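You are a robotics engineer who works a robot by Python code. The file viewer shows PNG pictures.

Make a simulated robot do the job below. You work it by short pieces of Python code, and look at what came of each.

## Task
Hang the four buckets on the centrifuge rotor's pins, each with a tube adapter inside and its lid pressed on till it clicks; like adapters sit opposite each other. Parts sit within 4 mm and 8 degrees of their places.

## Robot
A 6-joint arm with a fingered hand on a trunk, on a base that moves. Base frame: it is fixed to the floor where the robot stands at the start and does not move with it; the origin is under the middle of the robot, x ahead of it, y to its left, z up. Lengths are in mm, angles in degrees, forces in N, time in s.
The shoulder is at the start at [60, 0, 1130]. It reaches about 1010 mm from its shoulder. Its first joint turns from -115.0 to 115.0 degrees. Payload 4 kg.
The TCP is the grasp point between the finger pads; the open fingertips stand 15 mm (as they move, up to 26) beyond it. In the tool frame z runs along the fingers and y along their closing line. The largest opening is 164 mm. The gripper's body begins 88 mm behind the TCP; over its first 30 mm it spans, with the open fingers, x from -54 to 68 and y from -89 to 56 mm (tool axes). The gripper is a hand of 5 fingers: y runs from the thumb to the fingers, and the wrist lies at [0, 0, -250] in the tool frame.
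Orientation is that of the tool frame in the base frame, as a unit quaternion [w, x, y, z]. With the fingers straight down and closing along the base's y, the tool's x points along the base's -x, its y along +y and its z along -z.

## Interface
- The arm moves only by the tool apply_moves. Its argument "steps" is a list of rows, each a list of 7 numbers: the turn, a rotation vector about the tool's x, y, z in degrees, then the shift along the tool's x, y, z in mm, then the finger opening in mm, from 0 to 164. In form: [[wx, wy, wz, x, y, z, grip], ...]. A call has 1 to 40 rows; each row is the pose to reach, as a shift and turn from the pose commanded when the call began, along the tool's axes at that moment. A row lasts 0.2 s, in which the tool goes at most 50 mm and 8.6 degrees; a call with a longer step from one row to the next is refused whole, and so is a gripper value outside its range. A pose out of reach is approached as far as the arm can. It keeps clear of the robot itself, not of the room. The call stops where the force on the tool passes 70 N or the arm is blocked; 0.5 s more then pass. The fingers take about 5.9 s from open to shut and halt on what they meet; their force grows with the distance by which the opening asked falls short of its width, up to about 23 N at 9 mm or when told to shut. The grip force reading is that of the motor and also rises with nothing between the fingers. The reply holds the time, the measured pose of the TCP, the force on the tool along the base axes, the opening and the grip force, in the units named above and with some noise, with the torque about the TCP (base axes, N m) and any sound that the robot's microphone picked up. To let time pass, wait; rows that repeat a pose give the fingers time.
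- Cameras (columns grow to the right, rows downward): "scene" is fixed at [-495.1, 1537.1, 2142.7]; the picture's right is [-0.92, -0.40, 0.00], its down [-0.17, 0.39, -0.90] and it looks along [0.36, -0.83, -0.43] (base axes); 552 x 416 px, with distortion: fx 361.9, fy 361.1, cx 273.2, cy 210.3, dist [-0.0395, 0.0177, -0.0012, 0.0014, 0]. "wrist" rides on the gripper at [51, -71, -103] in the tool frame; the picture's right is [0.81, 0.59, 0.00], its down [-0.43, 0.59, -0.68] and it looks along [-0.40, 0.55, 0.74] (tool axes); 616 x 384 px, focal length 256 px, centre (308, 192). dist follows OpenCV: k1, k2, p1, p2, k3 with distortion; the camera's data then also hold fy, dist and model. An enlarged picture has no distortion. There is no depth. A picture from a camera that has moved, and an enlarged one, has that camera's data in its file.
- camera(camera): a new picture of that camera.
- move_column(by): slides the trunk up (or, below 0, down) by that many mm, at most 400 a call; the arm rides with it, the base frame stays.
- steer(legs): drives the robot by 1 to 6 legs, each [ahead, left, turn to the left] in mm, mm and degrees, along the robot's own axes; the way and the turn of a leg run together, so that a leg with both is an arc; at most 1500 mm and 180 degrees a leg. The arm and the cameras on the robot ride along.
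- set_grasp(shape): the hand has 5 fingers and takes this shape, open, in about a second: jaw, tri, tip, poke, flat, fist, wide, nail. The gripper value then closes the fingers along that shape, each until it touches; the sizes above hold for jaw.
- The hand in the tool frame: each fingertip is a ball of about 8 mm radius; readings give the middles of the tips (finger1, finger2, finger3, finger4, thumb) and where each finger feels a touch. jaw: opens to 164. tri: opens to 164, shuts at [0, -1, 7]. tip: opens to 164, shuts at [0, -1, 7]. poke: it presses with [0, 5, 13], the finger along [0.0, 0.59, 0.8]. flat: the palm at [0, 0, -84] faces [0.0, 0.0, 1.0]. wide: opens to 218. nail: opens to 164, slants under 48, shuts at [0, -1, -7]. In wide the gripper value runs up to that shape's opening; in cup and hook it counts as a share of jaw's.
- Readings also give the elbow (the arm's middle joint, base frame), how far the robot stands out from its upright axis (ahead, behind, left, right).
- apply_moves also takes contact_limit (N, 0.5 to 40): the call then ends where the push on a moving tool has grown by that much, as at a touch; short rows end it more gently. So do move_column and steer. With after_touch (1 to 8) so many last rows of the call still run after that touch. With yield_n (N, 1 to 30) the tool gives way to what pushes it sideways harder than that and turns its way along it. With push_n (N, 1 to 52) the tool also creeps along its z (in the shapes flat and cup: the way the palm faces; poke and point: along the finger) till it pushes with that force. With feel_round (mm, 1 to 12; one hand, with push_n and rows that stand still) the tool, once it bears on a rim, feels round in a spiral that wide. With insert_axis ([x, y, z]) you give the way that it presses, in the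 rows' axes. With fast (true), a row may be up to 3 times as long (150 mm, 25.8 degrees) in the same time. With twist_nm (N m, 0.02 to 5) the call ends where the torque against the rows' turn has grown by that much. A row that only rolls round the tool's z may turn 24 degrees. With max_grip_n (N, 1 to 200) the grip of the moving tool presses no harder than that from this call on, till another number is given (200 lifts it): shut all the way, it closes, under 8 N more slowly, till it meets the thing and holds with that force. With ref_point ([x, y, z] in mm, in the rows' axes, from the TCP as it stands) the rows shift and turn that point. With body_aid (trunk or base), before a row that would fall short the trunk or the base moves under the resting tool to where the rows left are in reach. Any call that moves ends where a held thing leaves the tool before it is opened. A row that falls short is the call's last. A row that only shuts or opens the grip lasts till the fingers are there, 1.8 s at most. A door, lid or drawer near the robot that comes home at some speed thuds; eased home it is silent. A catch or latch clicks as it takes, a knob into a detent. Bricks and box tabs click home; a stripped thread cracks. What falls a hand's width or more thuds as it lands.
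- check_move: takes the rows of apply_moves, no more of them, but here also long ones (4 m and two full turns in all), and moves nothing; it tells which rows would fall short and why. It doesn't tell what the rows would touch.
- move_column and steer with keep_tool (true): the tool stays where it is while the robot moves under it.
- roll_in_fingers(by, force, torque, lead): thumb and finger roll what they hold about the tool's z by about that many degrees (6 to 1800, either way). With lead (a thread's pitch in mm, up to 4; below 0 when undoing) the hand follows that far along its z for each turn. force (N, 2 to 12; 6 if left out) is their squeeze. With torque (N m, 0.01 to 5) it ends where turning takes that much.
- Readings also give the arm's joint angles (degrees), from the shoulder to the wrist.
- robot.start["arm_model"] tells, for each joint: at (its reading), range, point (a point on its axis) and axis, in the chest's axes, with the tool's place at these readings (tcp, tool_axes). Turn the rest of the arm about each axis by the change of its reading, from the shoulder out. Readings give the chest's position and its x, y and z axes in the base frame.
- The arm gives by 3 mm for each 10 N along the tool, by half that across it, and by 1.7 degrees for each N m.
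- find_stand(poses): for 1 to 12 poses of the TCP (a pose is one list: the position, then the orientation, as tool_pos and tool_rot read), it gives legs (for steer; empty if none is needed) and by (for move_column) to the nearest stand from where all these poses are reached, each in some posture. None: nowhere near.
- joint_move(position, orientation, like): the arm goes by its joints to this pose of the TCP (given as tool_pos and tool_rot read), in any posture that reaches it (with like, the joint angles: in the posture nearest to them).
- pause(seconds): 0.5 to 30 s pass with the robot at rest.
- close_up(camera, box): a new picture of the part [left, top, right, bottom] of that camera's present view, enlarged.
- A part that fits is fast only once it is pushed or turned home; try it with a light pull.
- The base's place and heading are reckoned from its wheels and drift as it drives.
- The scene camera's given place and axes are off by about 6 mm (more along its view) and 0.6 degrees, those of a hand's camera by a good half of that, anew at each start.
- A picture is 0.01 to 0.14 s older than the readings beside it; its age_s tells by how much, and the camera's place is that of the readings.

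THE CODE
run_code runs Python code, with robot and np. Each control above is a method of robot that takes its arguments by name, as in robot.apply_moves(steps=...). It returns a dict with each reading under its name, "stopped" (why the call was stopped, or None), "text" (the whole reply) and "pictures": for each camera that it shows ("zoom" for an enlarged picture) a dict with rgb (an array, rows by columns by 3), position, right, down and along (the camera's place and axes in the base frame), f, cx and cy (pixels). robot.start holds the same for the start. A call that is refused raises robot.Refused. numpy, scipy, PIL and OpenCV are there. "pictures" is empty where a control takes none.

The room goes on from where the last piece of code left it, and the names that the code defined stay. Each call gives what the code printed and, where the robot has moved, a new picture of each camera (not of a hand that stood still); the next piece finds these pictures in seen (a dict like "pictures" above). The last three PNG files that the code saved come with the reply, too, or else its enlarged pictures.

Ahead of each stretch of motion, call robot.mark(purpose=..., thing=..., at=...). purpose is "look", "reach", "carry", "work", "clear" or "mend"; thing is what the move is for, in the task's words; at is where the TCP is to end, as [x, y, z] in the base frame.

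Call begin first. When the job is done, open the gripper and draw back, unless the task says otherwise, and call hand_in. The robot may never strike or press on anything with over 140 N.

Request:
begin()

```text
The code runs in /workdir/runs/start0.
clock: 0.0
tool_pos: [490.7, 14.8, 1206.1]
tool_rot: [0.0, 0.0, 1.0, -0.001]
wrist_force: [-0.4, 0.1, -0.6]
moment: [-0.01, 0.01, 0.01]
opening: 164.0
grip_force: 0.1
shape: jaw
fingertips: [[84.6, -28.0, 7.2], [53.1, 73.4, 6.1], [-52.8, 72.6, 7.0], [-84.9, -28.4, 7.8], [0.0, -90.3, 5.9]]
joint angles: [-1.7, -2.3, 0.0, 101.7, 0.0, 80.7, -88.3]
elbow: [85.2, -1.6, 1488.4]
trunk travel left (down, up): [-658.0, 332.0]
robot x, y, heading: [0.9, 0.7, 0.1]
stands out: [587.0, 308.0, 308.0, 308.0]
chest position: [1.4, 1.2, 1130.3]
chest axes: [[1.0, 0.0, -0.0008], [0.0, 1.0, -0.0009], [0.0008, 0.0009, 1.0]]
at 0 s; pictures: scene, wrist
```

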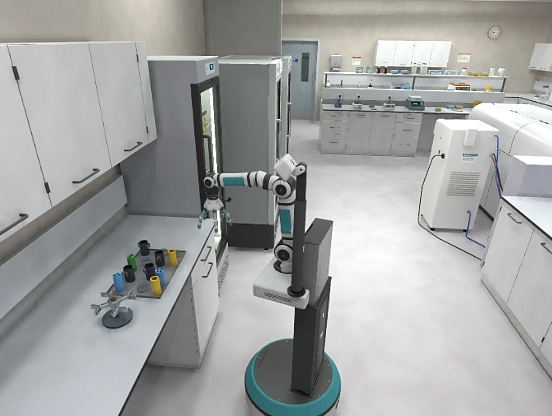

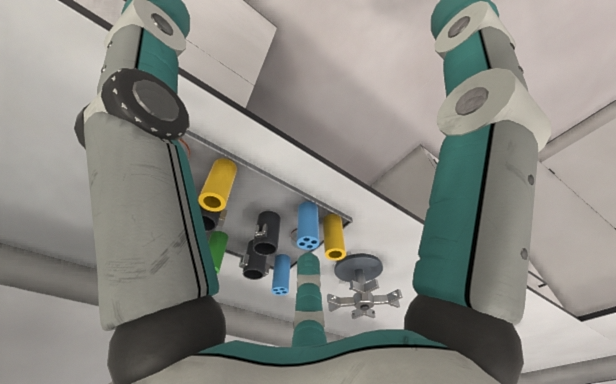

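```python
print(robot.start.keys())
for k,v in robot.start.items():
    if k!='pictures': print(k, v)
for k,v in robot.start['pictures'].items():
    print(k,{a:b for a,b in v.items() if a!='rgb'})
z1=robot.close_up(camera='scene', box=[85,230,200,340])
z2=robot.close_up(camera='wrist', box=[180,140,420,340])
z3=robot.close_up(camera='wrist', box=[315,245,415,335])
for z in (z1,z2,z3):
    p=z['pictures']['zoom']; print(p['rgb'].shape,{a:b for a,b in p.items() if a!='rgb'})
```

```text
dict_keys(['stopped', 'text', 'clock', 'tool_pos', 'tool_rot', 'wrist_force', 'moment', 'opening', 'grip_force', 'shape', 'fingertips', 'joint angles', 'elbow', 'trunk travel left (down, up)', 'robot x, y, heading', 'stands out', 'chest position', 'chest axes', 'pictures', 'arm_model'])
stopped None
text clock: 0.0
tool_pos: [490.7, 14.8, 1206.1]
tool_rot: [0.0, 0.0, 1.0, -0.001]
wrist_force: [-0.4, 0.1, -0.6]
moment: [-0.01, 0.01, 0.01]
opening: 164.0
grip_force: 0.1
shape: jaw
fingertips: [[84.6, -28.0, 7.2], [53.1, 73.4, 6.1], [-52.8, 72.6, 7.0], [-84.9, -28.4, 7.8], [0.0, -90.3, 5.9]]
joint angles: [-1.7, -2.3, 0.0, 101.7, 0.0, 80.7, -88.3]
elbow: [85.2, -1.6, 1488.4]
trunk travel left (down, up): [-658.0, 332.0]
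robot x, y, heading: [0.9, 0.7, 0.1]
stands out: [587.0, 308.0, 308.0, 308.0]
chest position: [1.4, 1.2, 1130.3]
chest axes: [[1.0, 0.0, -0.0008], [0.0, 1.0, -0.0009], [0.0008, 0.0009, 1.0]]
clock 0.0
tool_pos [490.7, 14.8, 1206.1]
tool_rot [0.0, 0.0, 1.0, -0.001]
wrist_force [-0.4, 0.1, -0.6]
moment [-0.01, 0.01, 0.01]
opening 164.0
grip_force 0.1
shape jaw
fingertips [[84.6, -28.0, 7.2], [53.1, 73.4, 6.1], [-52.8, 72.6, 7.0], [-84.9, -28.4, 7.8], [0.0, -90.3, 5.9]]
joint angles [-1.7, -2.3, 0.0, 101.7, 0.0, 80.7, -88.3]
elbow [85.2, -1.6, 1488.4]
trunk travel left (down, up) [-658.0, 332.0]
robot x, y, heading [0.9, 0.7, 0.1]
stands out [587.0, 308.0, 308.0, 308.0]
chest position [1.4, 1.2, 1130.3]
chest axes [[1.0, 0.0, -0.0008], [0.0, 1.0, -0.0009], [0.0008, 0.0009, 1.0]]
arm_model {'at': [-1.72, -2.35, 0.0, 101.69, 0.0, 80.65, -88.28], 'range': [[-112.0, 112.0], [-18.0, 155.0], [0.0, 0.0], [2.0, 147.0], [-164.0, 164.0], [-81.0, 81.0], [-172.0, 172.0]], 'point': [[59.2, -0.9, -99.6], [59.1, -1.0, 0.4], [54.7, -1.2, 106.1], [83.3, -0.6, 354.5], [217.2, 3.4, 372.0], [488.3, 11.6, 327.6], [488.4, 11.7, 257.6]], 'axis': [[0.0008, 0.0009, -1.0], [-0.03, 0.9995, 0.0009], [0.0, 0.0, 0.0], [-0.03, 0.9995, 0.0009], [0.9864, 0.0297, -0.1616], [-0.03, 0.9995, 0.0008], [0.0008, 0.0008, -1.0]], 'slides': [False, False, False, False, False, False, False], 'tcp': [488.6, 11.8, 77.6], 'tool_axes': [[-1.0, 0.0, -0.0008], [0.0, 1.0, 0.0008], [0.0008, 0.0008, -1.0]]}
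scene {'position': array([-495.1, 1537.1, 2142.7]), 'right': array([-0.9185, -0.3954,  0.    ]), 'down': array([-0.1689,  0.3924, -0.9041]), 'along': array([ 0.3575, -0.8305, -0.4272]), 'f': 361.9, 'cx': 273.2, 'cy': 210.3, 'fy': 361.1, 'dist': array([-0.0395,  0.0177, -0.0012,  0.0014,  0.    ]), 'model': 'radial', 'age_s': 0.06}
wrist {'position': array([ 438.3,  -58. , 1308.8]), 'right': array([-0.8089,  0.5879, -0.    ]), 'down': array([0.4326, 0.5952, 0.6772]), 'along': array([ 0.3982,  0.5477, -0.7358]), 'f': 256.5, 'cx': 308.0, 'cy': 192.0, 'age_s': 0.019}
(417, 552, 3) {'position': array([-495.1, 1537.1, 2142.7]), 'right': array([-0.9185, -0.3954,  0.    ]), 'down': array([-0.1689,  0.3924, -0.9041]), 'along': array([ 0.3575, -0.8305, -0.4272]), 'f': 1342.9, 'cx': 767.3, 'cy': -73.5, 'age_s': 0.06}
(384, 616, 3) {'position': array([ 438.3,  -58. , 1308.8]), 'right': array([-0.8089,  0.5879, -0.    ]), 'down': array([0.4326, 0.5952, 0.6772]), 'along': array([ 0.3982,  0.5477, -0.7358]), 'f': 492.6, 'cx': 323.4, 'cy': 99.8, 'age_s': 0.019}
(384, 616, 3) {'position': array([ 438.3,  -58. , 1308.8]), 'right': array([-0.8089,  0.5879, -0.    ]), 'down': array([0.4326, 0.5952, 0.6772]), 'along': array([ 0.3982,  0.5477, -0.7358]), 'f': 1094.6, 'cx': 64.8, 'cy': -226.1, 'age_s': 0.019}
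at 0 s; pictures: 002_zoom.png, 003_zoom.png, 004_zoom.png
```

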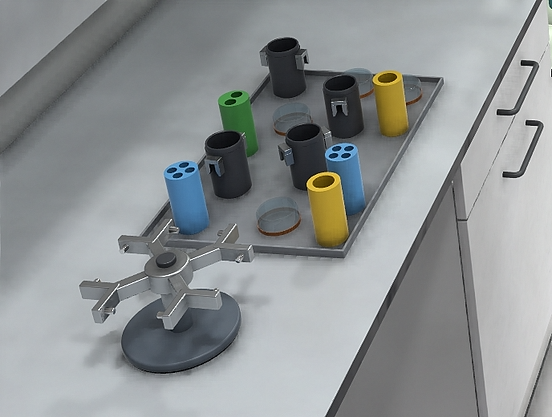

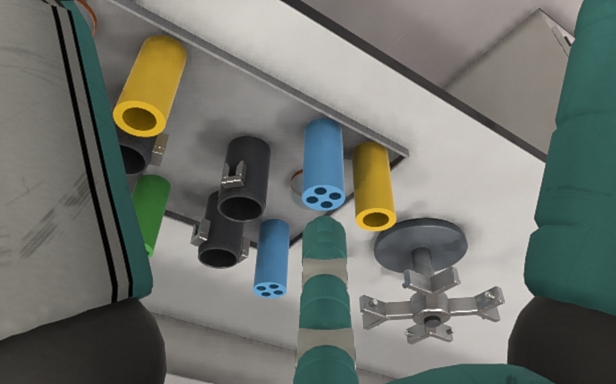

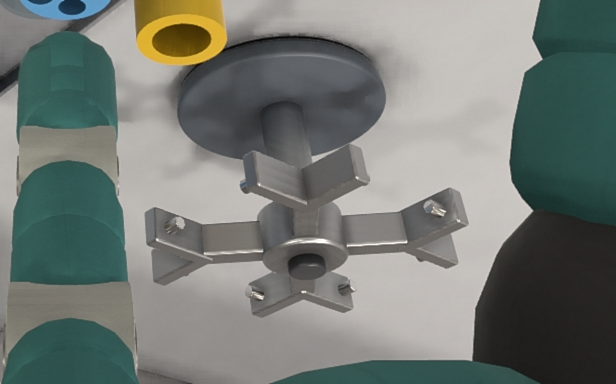

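```python
from PIL import Image
import cv2, pickle
Z={}
def zoom(cam,box,name=None,up=2):
    z=robot.close_up(camera=cam, box=list(map(float,box)))['pictures']['zoom']
    if name:
        Z[name]=z
        im=Image.fromarray(z['rgb'].astype(np.uint8))
        im=im.resize((im.width*up,im.height*up),Image.LANCZOS)
        im.save(name+'.png')
    return z
zoom('scene',[80,275,150,335],'s_rotor')
zoom('scene',[105,250,180,306],'s_tray1')
zoom('scene',[120,232,195,288],'s_tray2')
for k in Z: print(k,{a:b for a,b in Z[k].items() if a in('f','cx','cy')})
```

```text
s_rotor {'f': 2441.2, 'cx': 1357.2, 'cy': -440.7}
s_tray1 {'f': 2602.7, 'cx': 1225.4, 'cy': -284.8}
s_tray2 {'f': 2614.0, 'cx': 1118.3, 'cy': -154.8}
at 0 s; pictures: s_rotor.png, s_tray1.png, s_tray2.png
```

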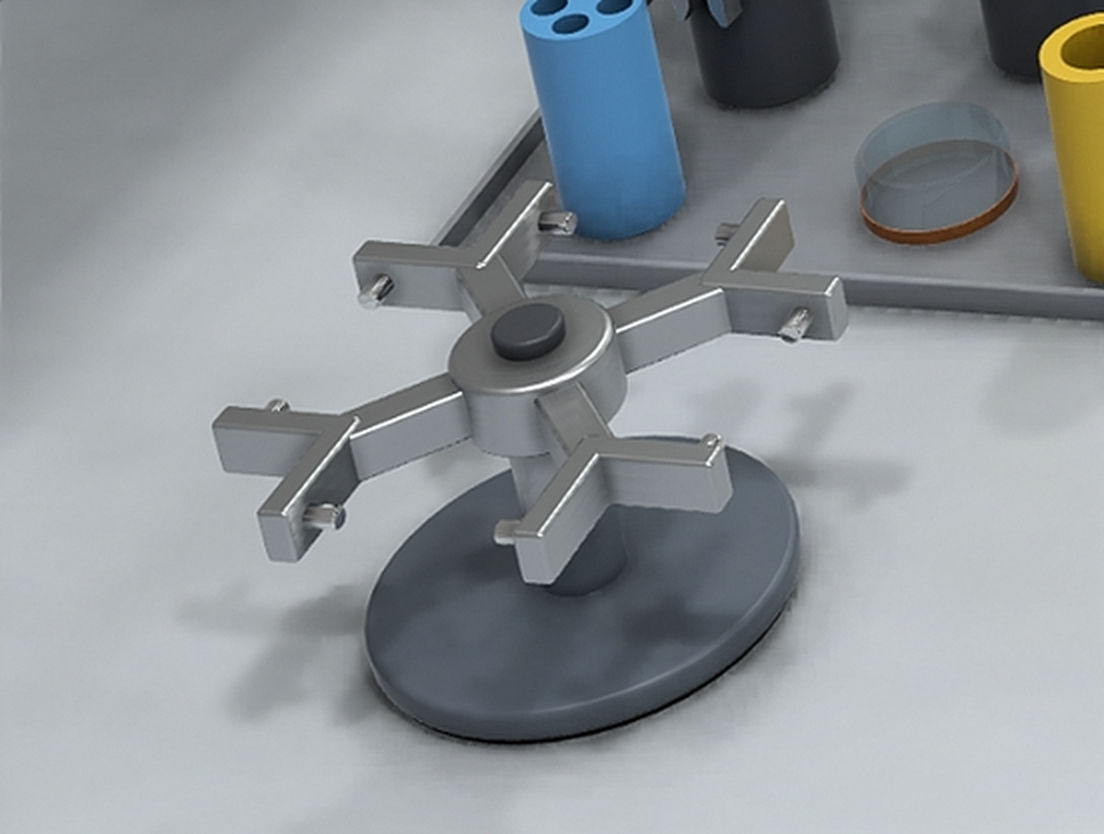

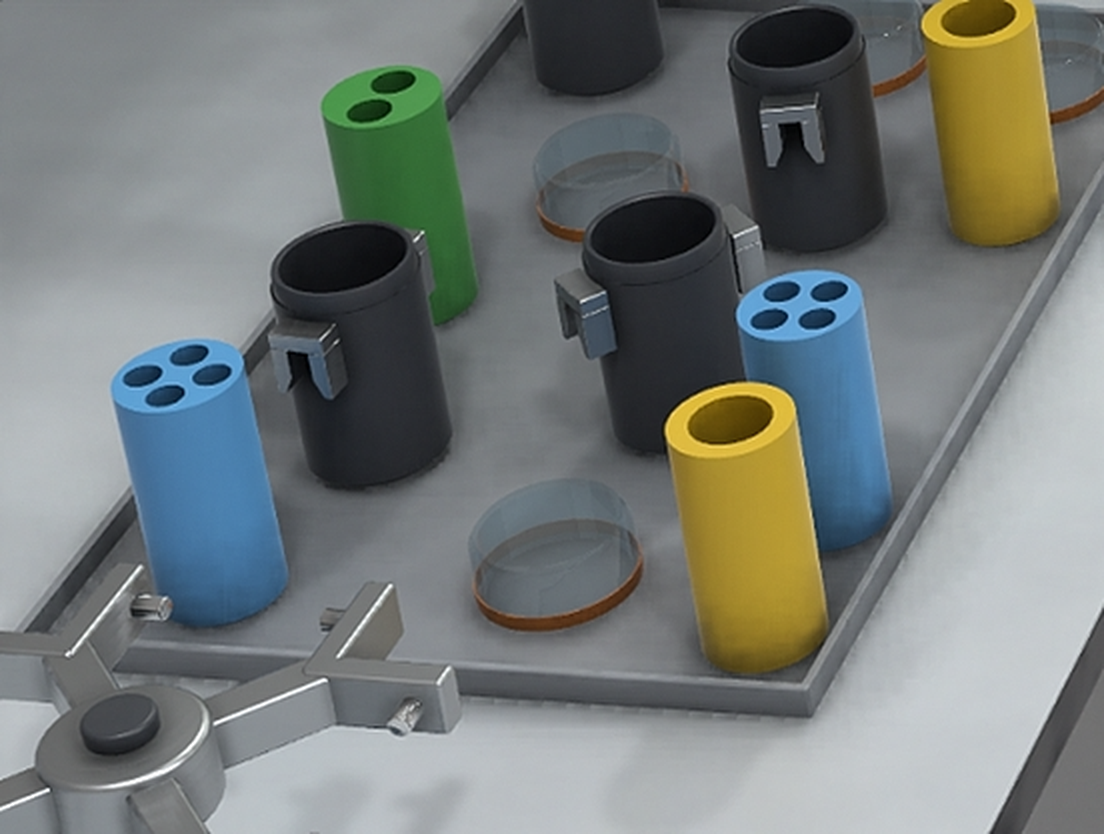

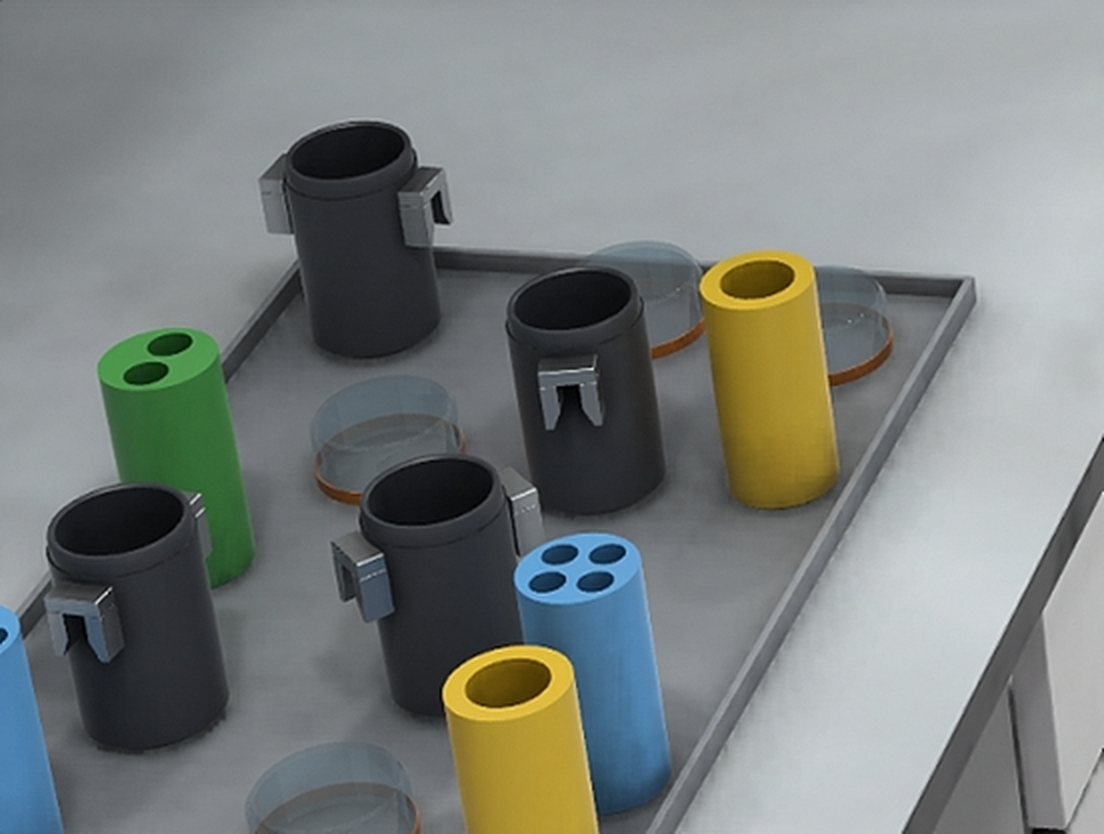

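```python
zoom('wrist',[315,250,418,330],'w_rotor')
zoom('wrist',[232,190,360,300],'w_tray1')
zoom('wrist',[170,130,290,280],'w_tray2')
for k in Z: print(k,{a:b for a,b in Z[k].items() if a in('f','cx','cy')})
```

```text
s_rotor {'f': 2441.2, 'cx': 1357.2, 'cy': -440.7}
s_tray1 {'f': 2602.7, 'cx': 1225.4, 'cy': -284.8}
s_tray2 {'f': 2614.0, 'cx': 1118.3, 'cy': -154.8}
w_rotor {'f': 1231.4, 'cx': 27.2, 'cy': -278.4}
w_tray1 {'f': 895.6, 'cx': 349.9, 'cy': 7.0}
w_tray2 {'f': 656.8, 'cx': 507.7, 'cy': 158.7}
at 0 s; pictures: w_rotor.png, w_tray1.png, w_tray2.png
```

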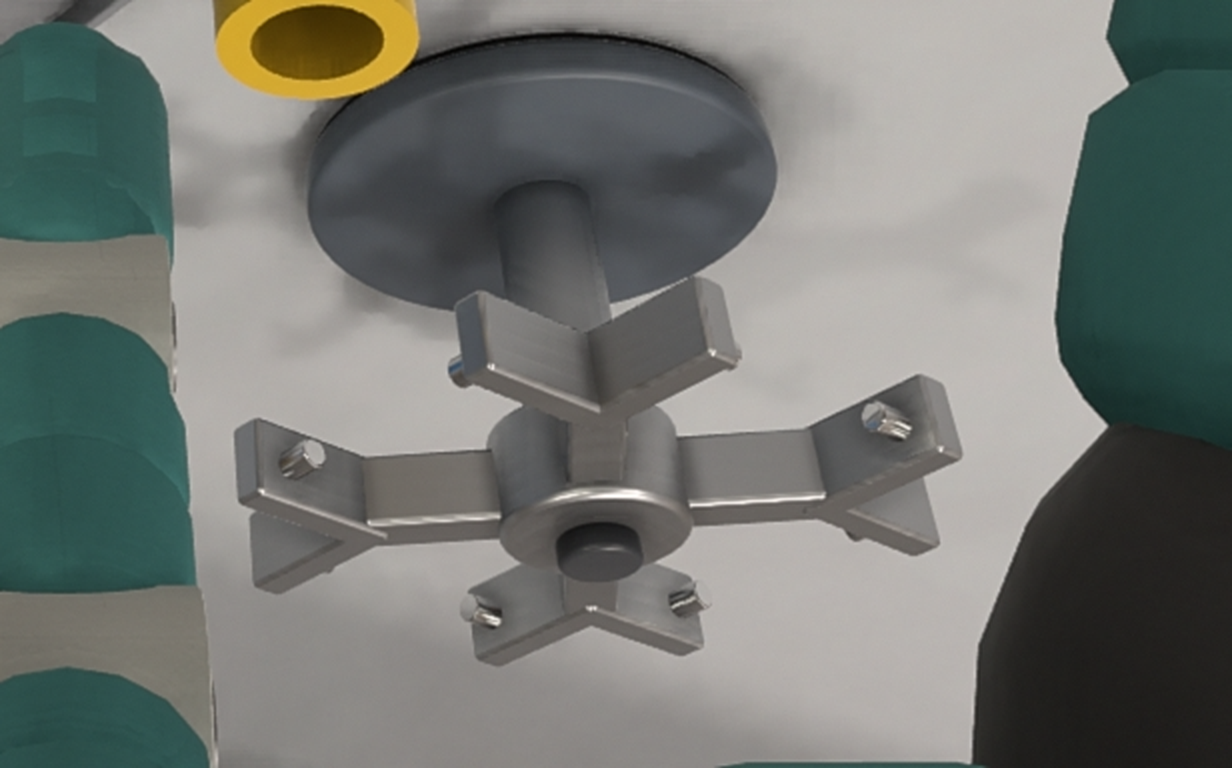

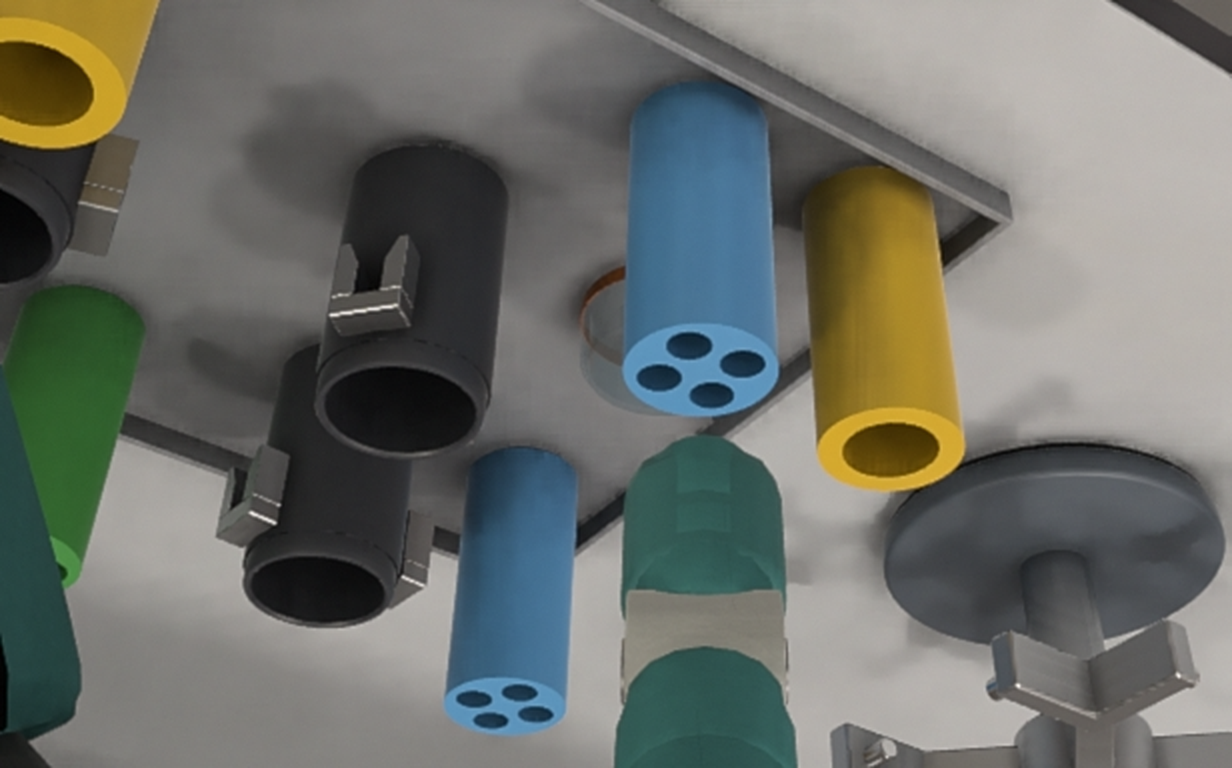

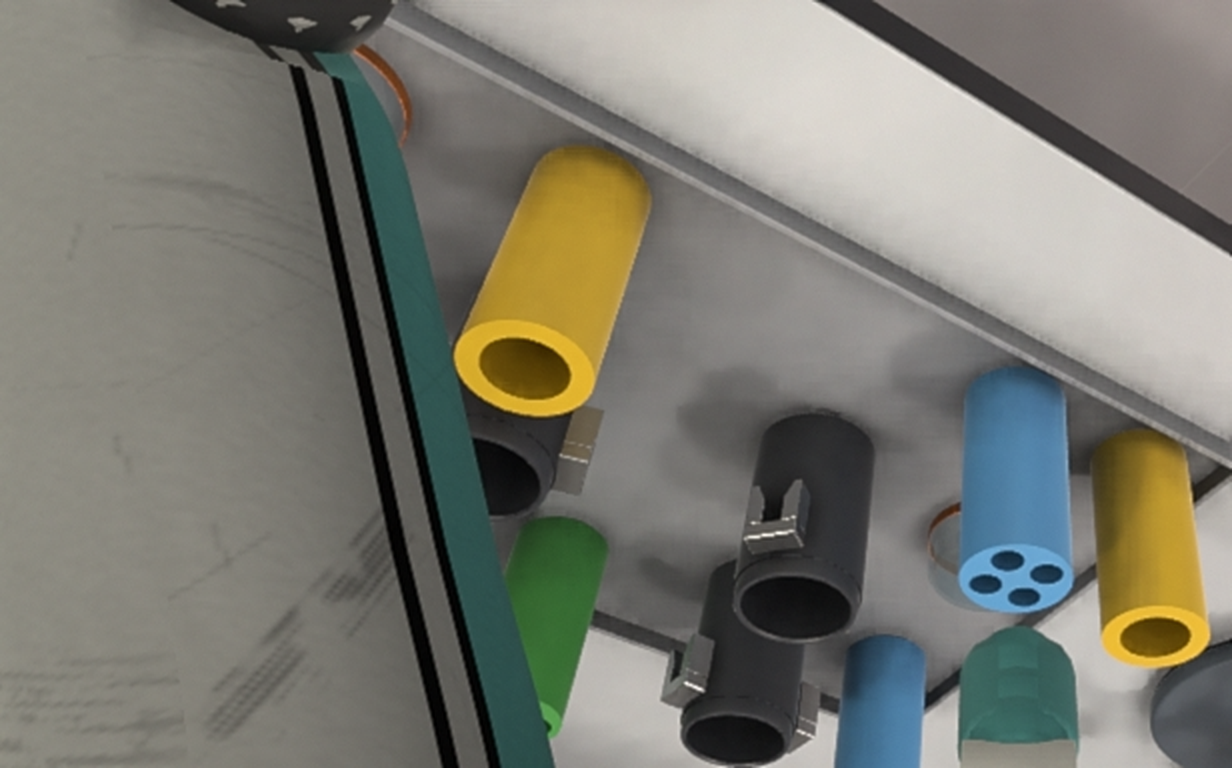

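```python
from scipy.spatial.transform import Rotation as Rot
from scipy.optimize import least_squares
np.set_printoptions(precision=2,suppress=True)
def ray(z,u,v,up=2):
    if isinstance(z,str): z=Z[z]
    d=z['along']+z['right']*(u/up-z['cx'])/z['f']+z['down']*(v/up-z['cy'])/z['f']
    return np.array(z['position'],float), d/np.linalg.norm(d)
def proj(z,P,up=2):
    if isinstance(z,str): z=Z[z]
    d=np.asarray(P,float)-z['position']
    w=d@z['along']
    return np.stack([(d@z['right']/w*z['f']+z['cx'])*up,(d@z['down']/w*z['f']+z['cy'])*up],-1)
def tri(*obs):
    A=np.zeros((3,3));b=np.zeros(3);R=[ray(*o) for o in obs]
    for o,d in R:
        M=np.eye(3)-np.outer(d,d);A+=M;b+=M@o
    P=np.linalg.solve(A,b)
    return P,[round(float(np.linalg.norm(np.cross(P-o,d))),1) for o,d in R]
def onz(z,u,v,h,up=2):
    o,d=ray(z,u,v,up);return o+d*(h-o[2])/d[2]
C={'Y1':[('s_tray1',731,420),('w_tray1',891,449)],
'B1':[('s_tray1',799.5,305),('w_tray1',701,370)],
'B2':[('s_tray1',177,375),('w_tray1',505,706)],
'kA':[('s_tray1',654,227),('w_tray1',401,410)],
'kB':[('s_tray1',343,257),('w_tray1',319,590)],
'Y2':[('s_tray2',757,280),('w_tray2',525,368)],
'cap':[('s_rotor',528,326),('w_rotor',600,558)],
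'corner':[('s_tray1',808,690),('w_tray1',1012,220)]}
for k,o in C.items(): print(k,*tri(*o))
```

```text
Y1 [ 678.19  358.25 1004.77] [14.7, 14.7]
B1 [ 701.94  291.48 1004.99] [15.1, 15.1]
B2 [ 884.4   418.9  1003.32] [14.8, 14.8]
kA [796.74 264.09 995.88] [15.5, 15.5]
kB [893.69 327.7  994.97] [15.2, 15.2]
Y2 [ 769.06   99.4  1003.65] [15.9, 15.9]
cap [ 731.67  590.41 1025.59] [14.2, 14.2]
corner [637.   382.66 916.19] [14.6, 14.6]
at 0 s; pictures: none, as the robot has not moved
```

```python
for i in range(4):
    r=robot.camera(camera='wrist'); p=r['pictures']['wrist']
    print(r.keys() if i==0 else '', r.get('tool_pos'),p['position'],p['right'],p['along'])
print(r['text'])
zoom('scene',[175,175,255,235],'s_hand')
zoom('scene',[170,130,370,416],'s_robot')
zoom('wrist',[0,0,616,384],'w_full')
print([m for m in dir(robot) if not m.startswith('_')])
```

```text
dict_keys(['stopped', 'text', 'taken', 'pictures']) None [ 438.3  -58.  1308.8] [-0.81  0.59 -0.  ] [ 0.4   0.55 -0.74]
 None [ 438.3  -58.  1308.8] [-0.81  0.59 -0.  ] [ 0.4   0.55 -0.74]
 None [ 438.3  -58.  1308.8] [-0.81  0.59 -0.  ] [ 0.4   0.55 -0.74]
 None [ 438.3  -58.  1308.8] [-0.81  0.59 -0.  ] [ 0.4   0.55 -0.74]
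taken
['Refused', 'start']
at 0 s; pictures: s_hand.png, s_robot.png, w_full.png
```

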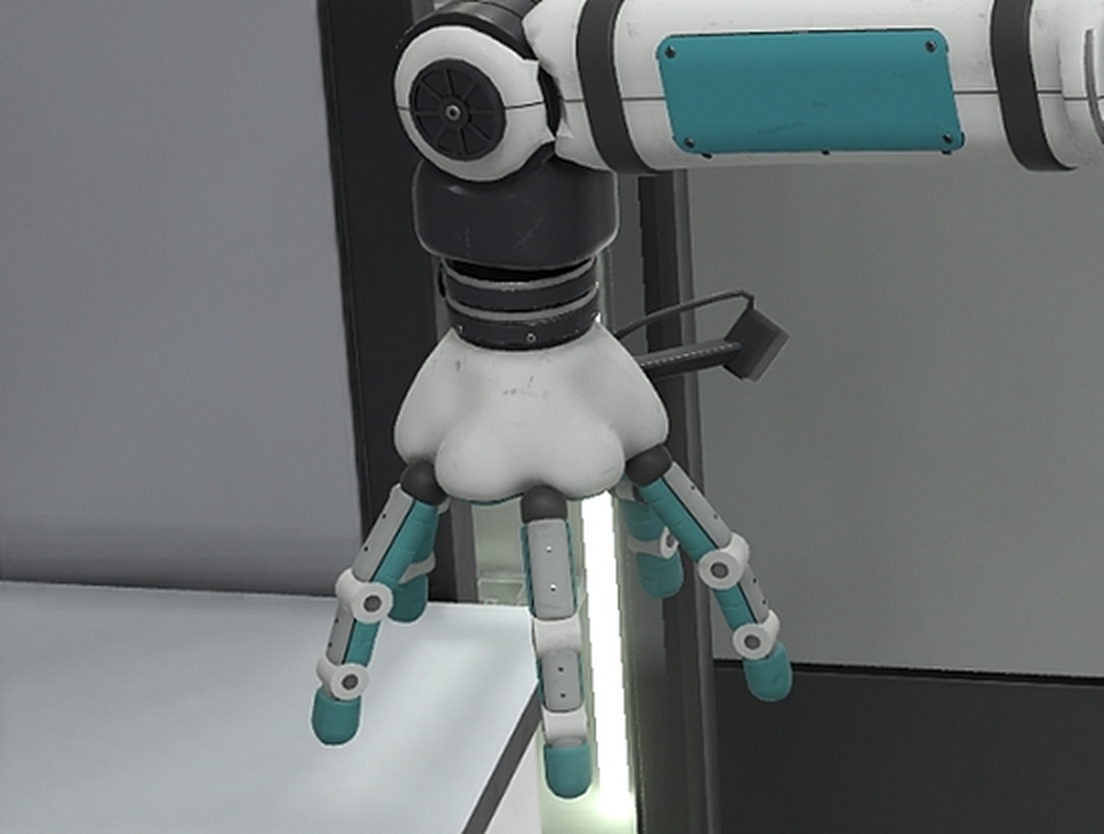

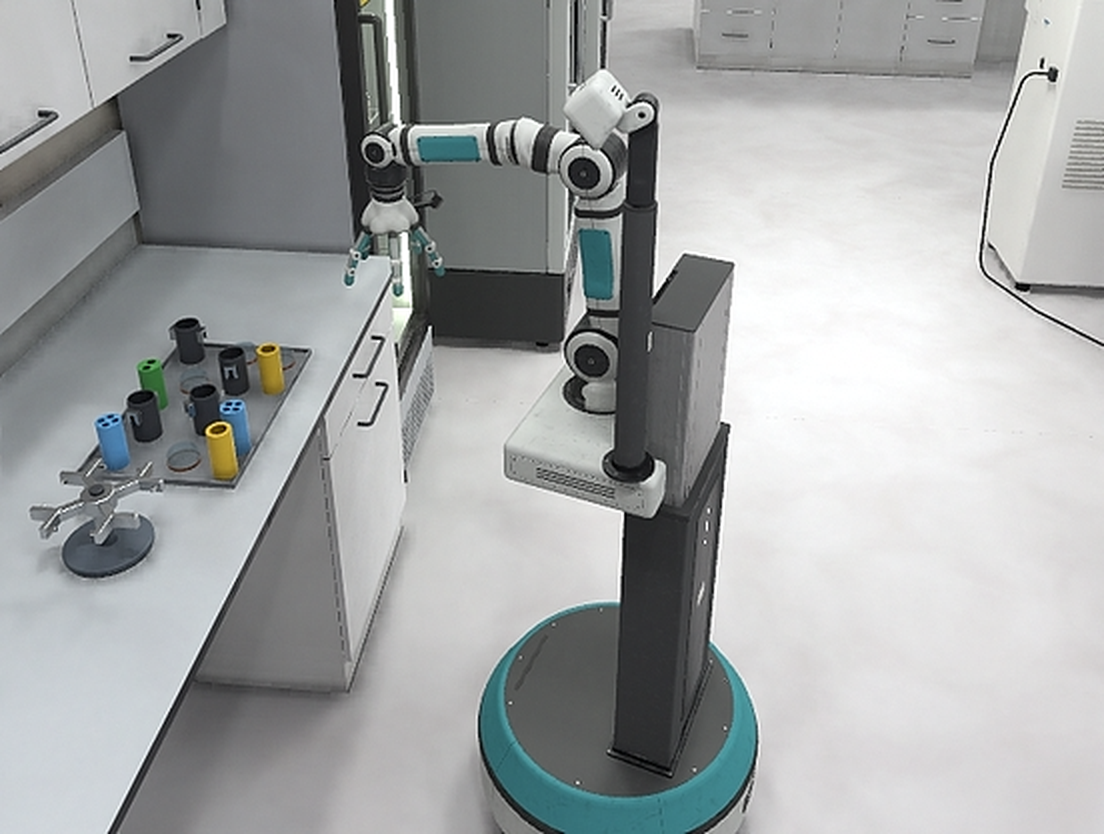

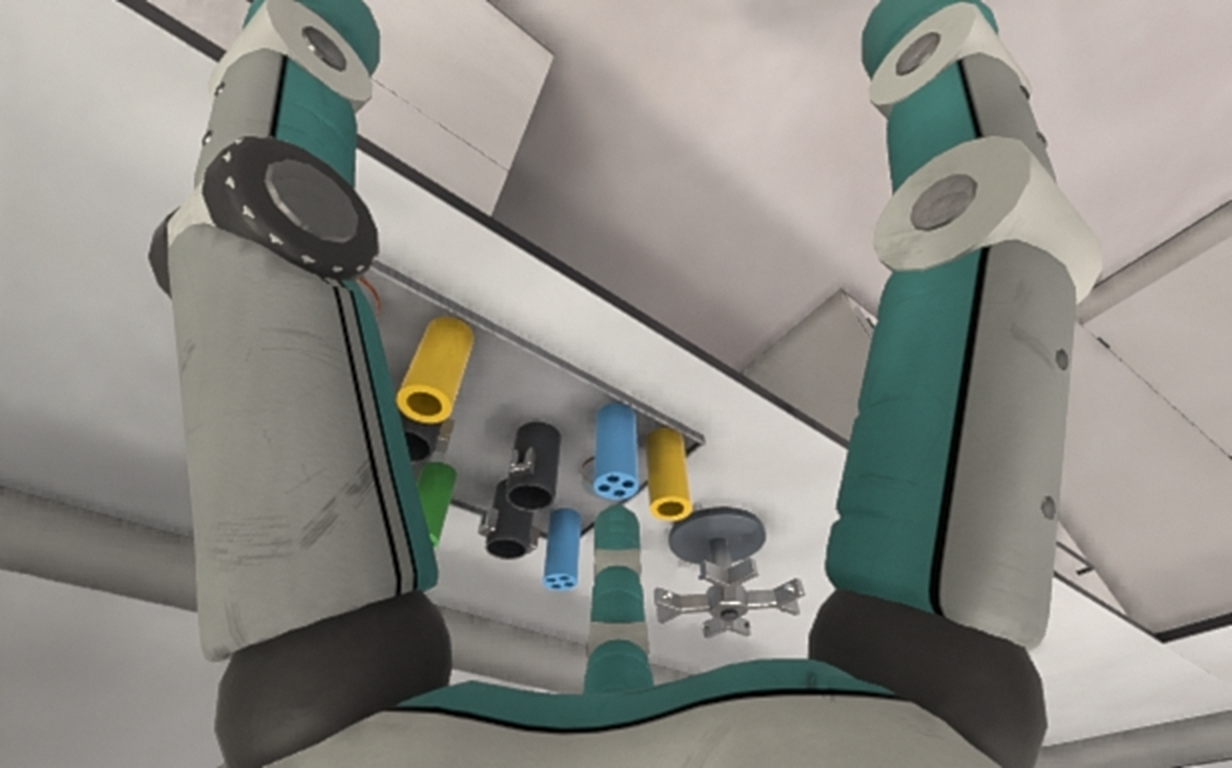

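```python
def q2R(q): return Rot.from_quat([q[1],q[2],q[3],q[0]]).as_matrix()
def R2q(R):
    q=Rot.from_matrix(R).as_quat(); return [float(q[3]),float(q[0]),float(q[1]),float(q[2])]
def corr(z,e):
    if isinstance(z,str): z=Z[z]
    A=np.stack([z['right'],z['down'],z['along']],1)
    U,_,Vt=np.linalg.svd(A);A=U@Vt
    A2=A@Rot.from_rotvec(np.radians(e[3:6])).as_matrix()
    o=dict(z);o['position']=np.array(z['position'])+A@e[:3];o['right'],o['down'],o['along']=A2.T
    return o
T0=np.array([490.2,13.6,1206.0]);R0=np.diag([-1.,1,-1])
tipsT=np.array([[85.6,-27.8,7],[52.9,72.8,7],[-52.9,72.8,7],[-85.6,-27.8,7],[0,-90,7]])
tipsW=T0+tipsT@R0.T
tip_px=np.array([[769,679],[569,775],[336,721],[404,601],[660,576]])
print(proj('s_hand',tipsW)-tip_px)
names=list(C)
def res(x):
    es,ew=x[:6],x[6:12];P=x[12:].reshape(-1,3);r=[]
    r+=list(es[:3]/[6,6,10])+list(es[3:]/.6)+list(ew[:3]/[3,3,5])+list(ew[3:]/.35)
    r+=list(((proj(corr('s_hand',es),tipsW)-tip_px)/3).ravel())
    for k,p in zip(names,P):
        for z,u,v in C[k]:
            r+=list((proj(corr(z,es if z[0]=='s' else ew),p)-[u,v])/(4 if k=='corner' else 1.5))
    d=dict(zip(names,P))
    r+=[(d['Y1'][2]-d[k][2])/.2 for k in('B1','B2','Y2')]+[(d['kA'][2]-d['kB'][2])/.2]
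    # wrist sees finger3 tip
    r+=list((proj(corr('w_tray1',ew),tipsW[2])-[703,514])/[4,8])
    return np.array(r)
x0=np.r_[np.zeros(12),np.concatenate([tri(*C[k])[0] for k in names])]
s=least_squares(res,x0);ES,EW=s.x[:6],s.x[6:12]
print(ES,EW,s.cost)
for k,p in zip(names,s.x[12:].reshape(-1,3)):print(k,p)
print(s.fun)
```

```text
[[59.24 38.56]
 [61.07 37.92]
 [63.9  40.87]
 [63.04 40.55]
 [60.74 40.42]]
[ 1.22  2.    5.11 -0.39  0.63 -0.13] [-0.23 -0.66 -2.34 -0.16  0.02  0.05] 2.1474078944622166
Y1 [665.13 352.98 999.58]
B1 [688.25 286.2  999.61]
B2 [867.84 410.85 999.57]
kA [780.76 258.   991.54]
kB [875.88 320.36 991.53]
Y2 [752.    94.97 999.57]
cap [ 719.03  583.07 1021.17]
corner [624.59 379.17 910.22]
[ 0.2   0.33  0.51 -0.65  1.05 -0.22 -0.08 -0.22 -0.47 -0.45  0.06  0.13
 -0.34 -0.2  -0.18 -0.47  0.35  0.34  0.34  0.17  0.09  0.29 -0.19 -0.26
  0.16 -0.15 -0.19  0.16 -0.02 -0.31 -0.02 -0.14  0.08  0.04  0.1   0.3
 -0.14  0.05  0.03 -0.12  0.05  0.11  0.05 -0.16  0.05  0.09  0.22  0.26
 -0.15  0.22 -0.24 -0.17  0.15 -0.23 -0.16  0.06  0.06  0.07 -0.05  0.06]
at 0 s; pictures: none, as the robot has not moved
```

```python
def cz(n):
    z=Z[n]; return corr(z,ES if n[0]=='s' else EW)
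def circ(c,r,n=72):
    a=np.linspace(0,2*np.pi,n+1);return np.array(c)+np.stack([r*np.cos(a),r*np.sin(a),0*a],1)
def overlay(n,curves,pts=(),out=None,up=2,cam=None):
    z=cam or cz(n)
    im=cv2.resize(z['rgb'].astype(np.uint8),None,fx=up,fy=up,interpolation=cv2.INTER_CUBIC).copy()
    for c in curves:
        p=proj(z,c,up)-0.5
        cv2.polylines(im,[np.round(p*16).astype(np.int32)],False,(255,0,0),1,cv2.LINE_AA,4)
    for P in pts:
        p=proj(z,P,up)-0.5
        cv2.circle(im,tuple(int(v) for v in np.round(p*16)),32,(0,255,0),-1,cv2.LINE_AA,4)
    Image.fromarray(im).save(out or 'o_'+n+'.png')
s1,s2,sr=cz('s_tray1'),cz('s_tray2'),cz('s_rotor')
M={k:p for k,p in zip(names,s.x[12:].reshape(-1,3))}
M['kC']=onz(s2,574,298,991.5);M['kD']=onz(s2,350,150,991.5);M['G']=onz(s2,158,358,999.6)
# lid bottom rings
M['L1']=onz(s1,559,579,903);M['L2']=onz(s2,391,464,903);M['L3']=onz(s2,637,320,903);M['L4']=onz(s2,824,346,903)
for k,v in M.items():print(k,v)
cur=[]
for k,p in M.items():
    if k[0] in 'YBG': cur+=[circ(p,22),circ([p[0],p[1],903],22)]
    if k[0]=='k': cur+=[circ(p,22.8),circ([p[0],p[1],903],26)]
    if k[0]=='L': cur+=[circ(p,28.5),circ([p[0],p[1],927],28)]
overlay('s_tray1',cur);overlay('s_tray2',cur);overlay('w_tray1',cur)
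wr=cz('w_rotor')
for a,b in [((568,224),(None)),]: pass
for px in [(569,224),(369,298),(272,410),(337,517),(501,534),(716,440),(791,332),(721,234)]:
    print(px,onz(sr,*px,1003))
for px in [(312,454),(456,370),(736,352),(875,414),(700,596),(470,606)]:
    print(px,onz(wr,*px,1003))
```

```text
Y1 [665.13 352.98 999.58]
B1 [688.25 286.2  999.61]
B2 [867.84 410.85 999.57]
kA [780.76 258.   991.54]
kB [875.88 320.36 991.53]
Y2 [752.    94.97 999.57]
cap [ 719.03  583.07 1021.17]
corner [624.59 379.17 910.22]
kC [820.24 125.59 991.5 ]
kD [983.57  68.58 991.5 ]
G [932.68 236.24 999.6 ]
L1 [757.19 357.58 903.  ]
L2 [907.98 150.69 903.  ]
L3 [885.12  20.55 903.  ]
L4 [798.17   5.47 903.  ]
(569, 224) [ 768.11  518.56 1003.  ]
(369, 298) [ 802.19  578.15 1003.  ]
(272, 410) [ 786.34  635.85 1003.  ]
(337, 517) [ 723.81  667.04 1003.  ]
(501, 534) [ 667.33  651.73 1003.  ]
(716, 440) [ 635.27  587.61 1003.  ]
(791, 332) [ 651.82  533.55 1003.  ]
(721, 234) [ 713.49  501.25 1003.  ]
(312, 454) [ 769.16  516.83 1003.  ]
(456, 370) [ 713.29  498.04 1003.  ]
(736, 352) [ 650.05  532.16 1003.  ]
(875, 414) [ 634.97  585.66 1003.  ]
(700, 596) [ 724.83  665.   1003.  ]
(470, 606) [ 784.14  630.67 1003.  ]
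at 0 s; pictures: o_s_tray1.png, o_s_tray2.png, o_w_tray1.png
```

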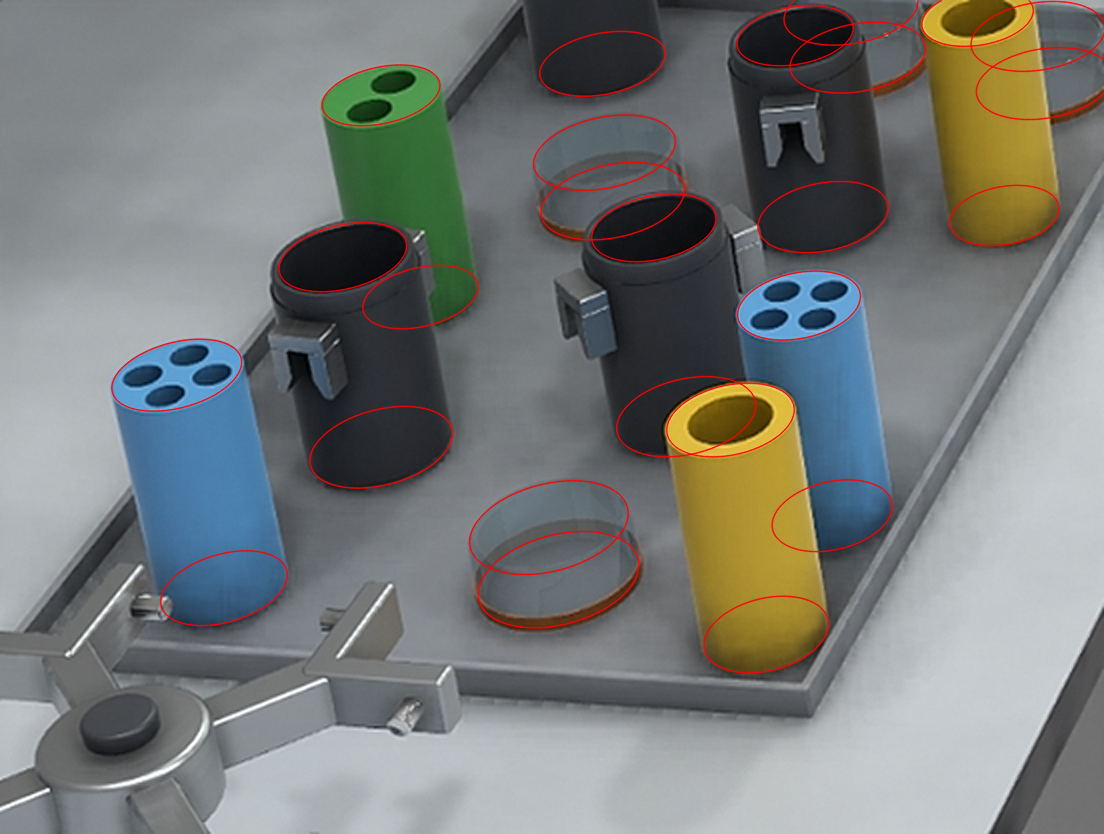

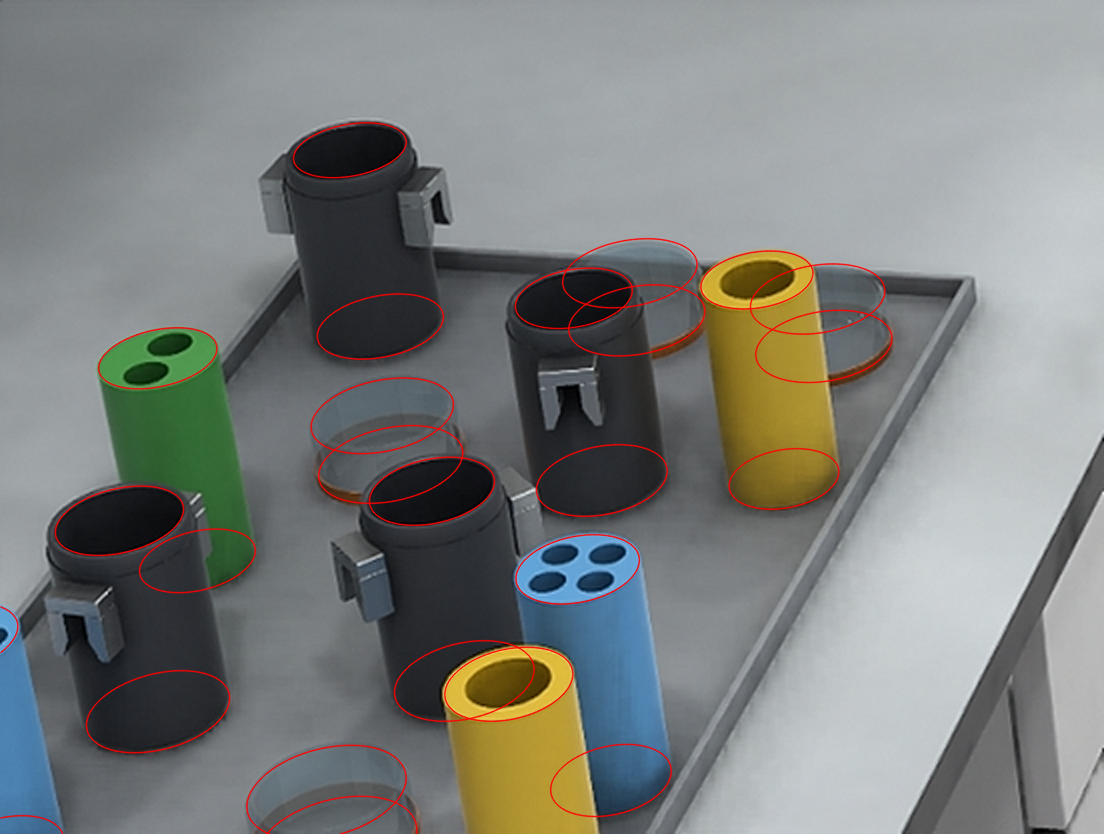

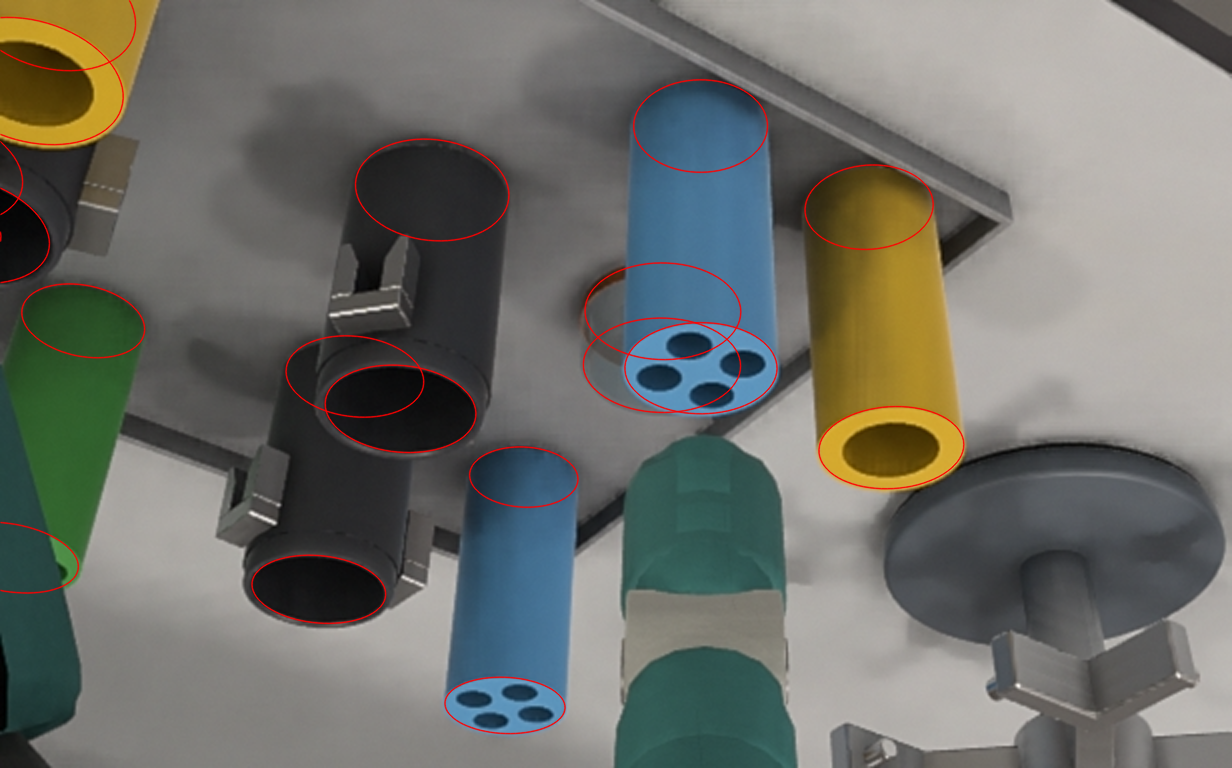

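```python
zoom('wrist',[215,215,318,279],'w_kA')
zoom('scene',[115,255,170,290],'s_kA',up=3)
# rotor model fit
spx=[(569,224),(369,298),(272,410),(337,517),(501,534),(716,440),(791,332),(721,234)]
wpx={0:(312,454),7:(456,370),6:(736,352),5:(875,414),3:(700,596),1:(470,606)}
def pins(x):
    cx,cy,z,a0,R,h=x;out=[]
    for k in range(4):
        a=np.radians(a0+90*k);e=np.array([np.cos(a),np.sin(a),0]);t=np.array([-e[1],e[0],0])
        out+=[np.array([cx,cy,z])+R*e-h*t,np.array([cx,cy,z])+R*e+h*t]
    return np.array(out)
xx=[719,583,1003,-73,77,30]
P=pins(xx);print(P);print(proj(sr,P));print(proj(wr,P))
```

```text
[[ 712.82  500.59 1003.  ]
 [ 770.2   518.14 1003.  ]
 [ 801.41  576.82 1003.  ]
 [ 783.86  634.2  1003.  ]
 [ 725.18  665.41 1003.  ]
 [ 667.8   647.86 1003.  ]
 [ 636.59  589.18 1003.  ]
 [ 654.14  531.8  1003.  ]]
[[723.76 233.39]
 [565.43 221.87]
 [373.6  296.34]
 [281.21 408.95]
 [337.79 512.79]
 [508.79 526.23]
 [709.65 441.82]
 [789.38 327.3 ]]
[[462.43 373.28]
 [311.31 456.77]
 [327.11 558.96]
 [476.58 609.67]
 [699.55 596.74]
 [855.08 527.14]
 [874.61 420.59]
 [720.88 355.95]]
at 0 s; pictures: w_kA.png, s_kA.png
```

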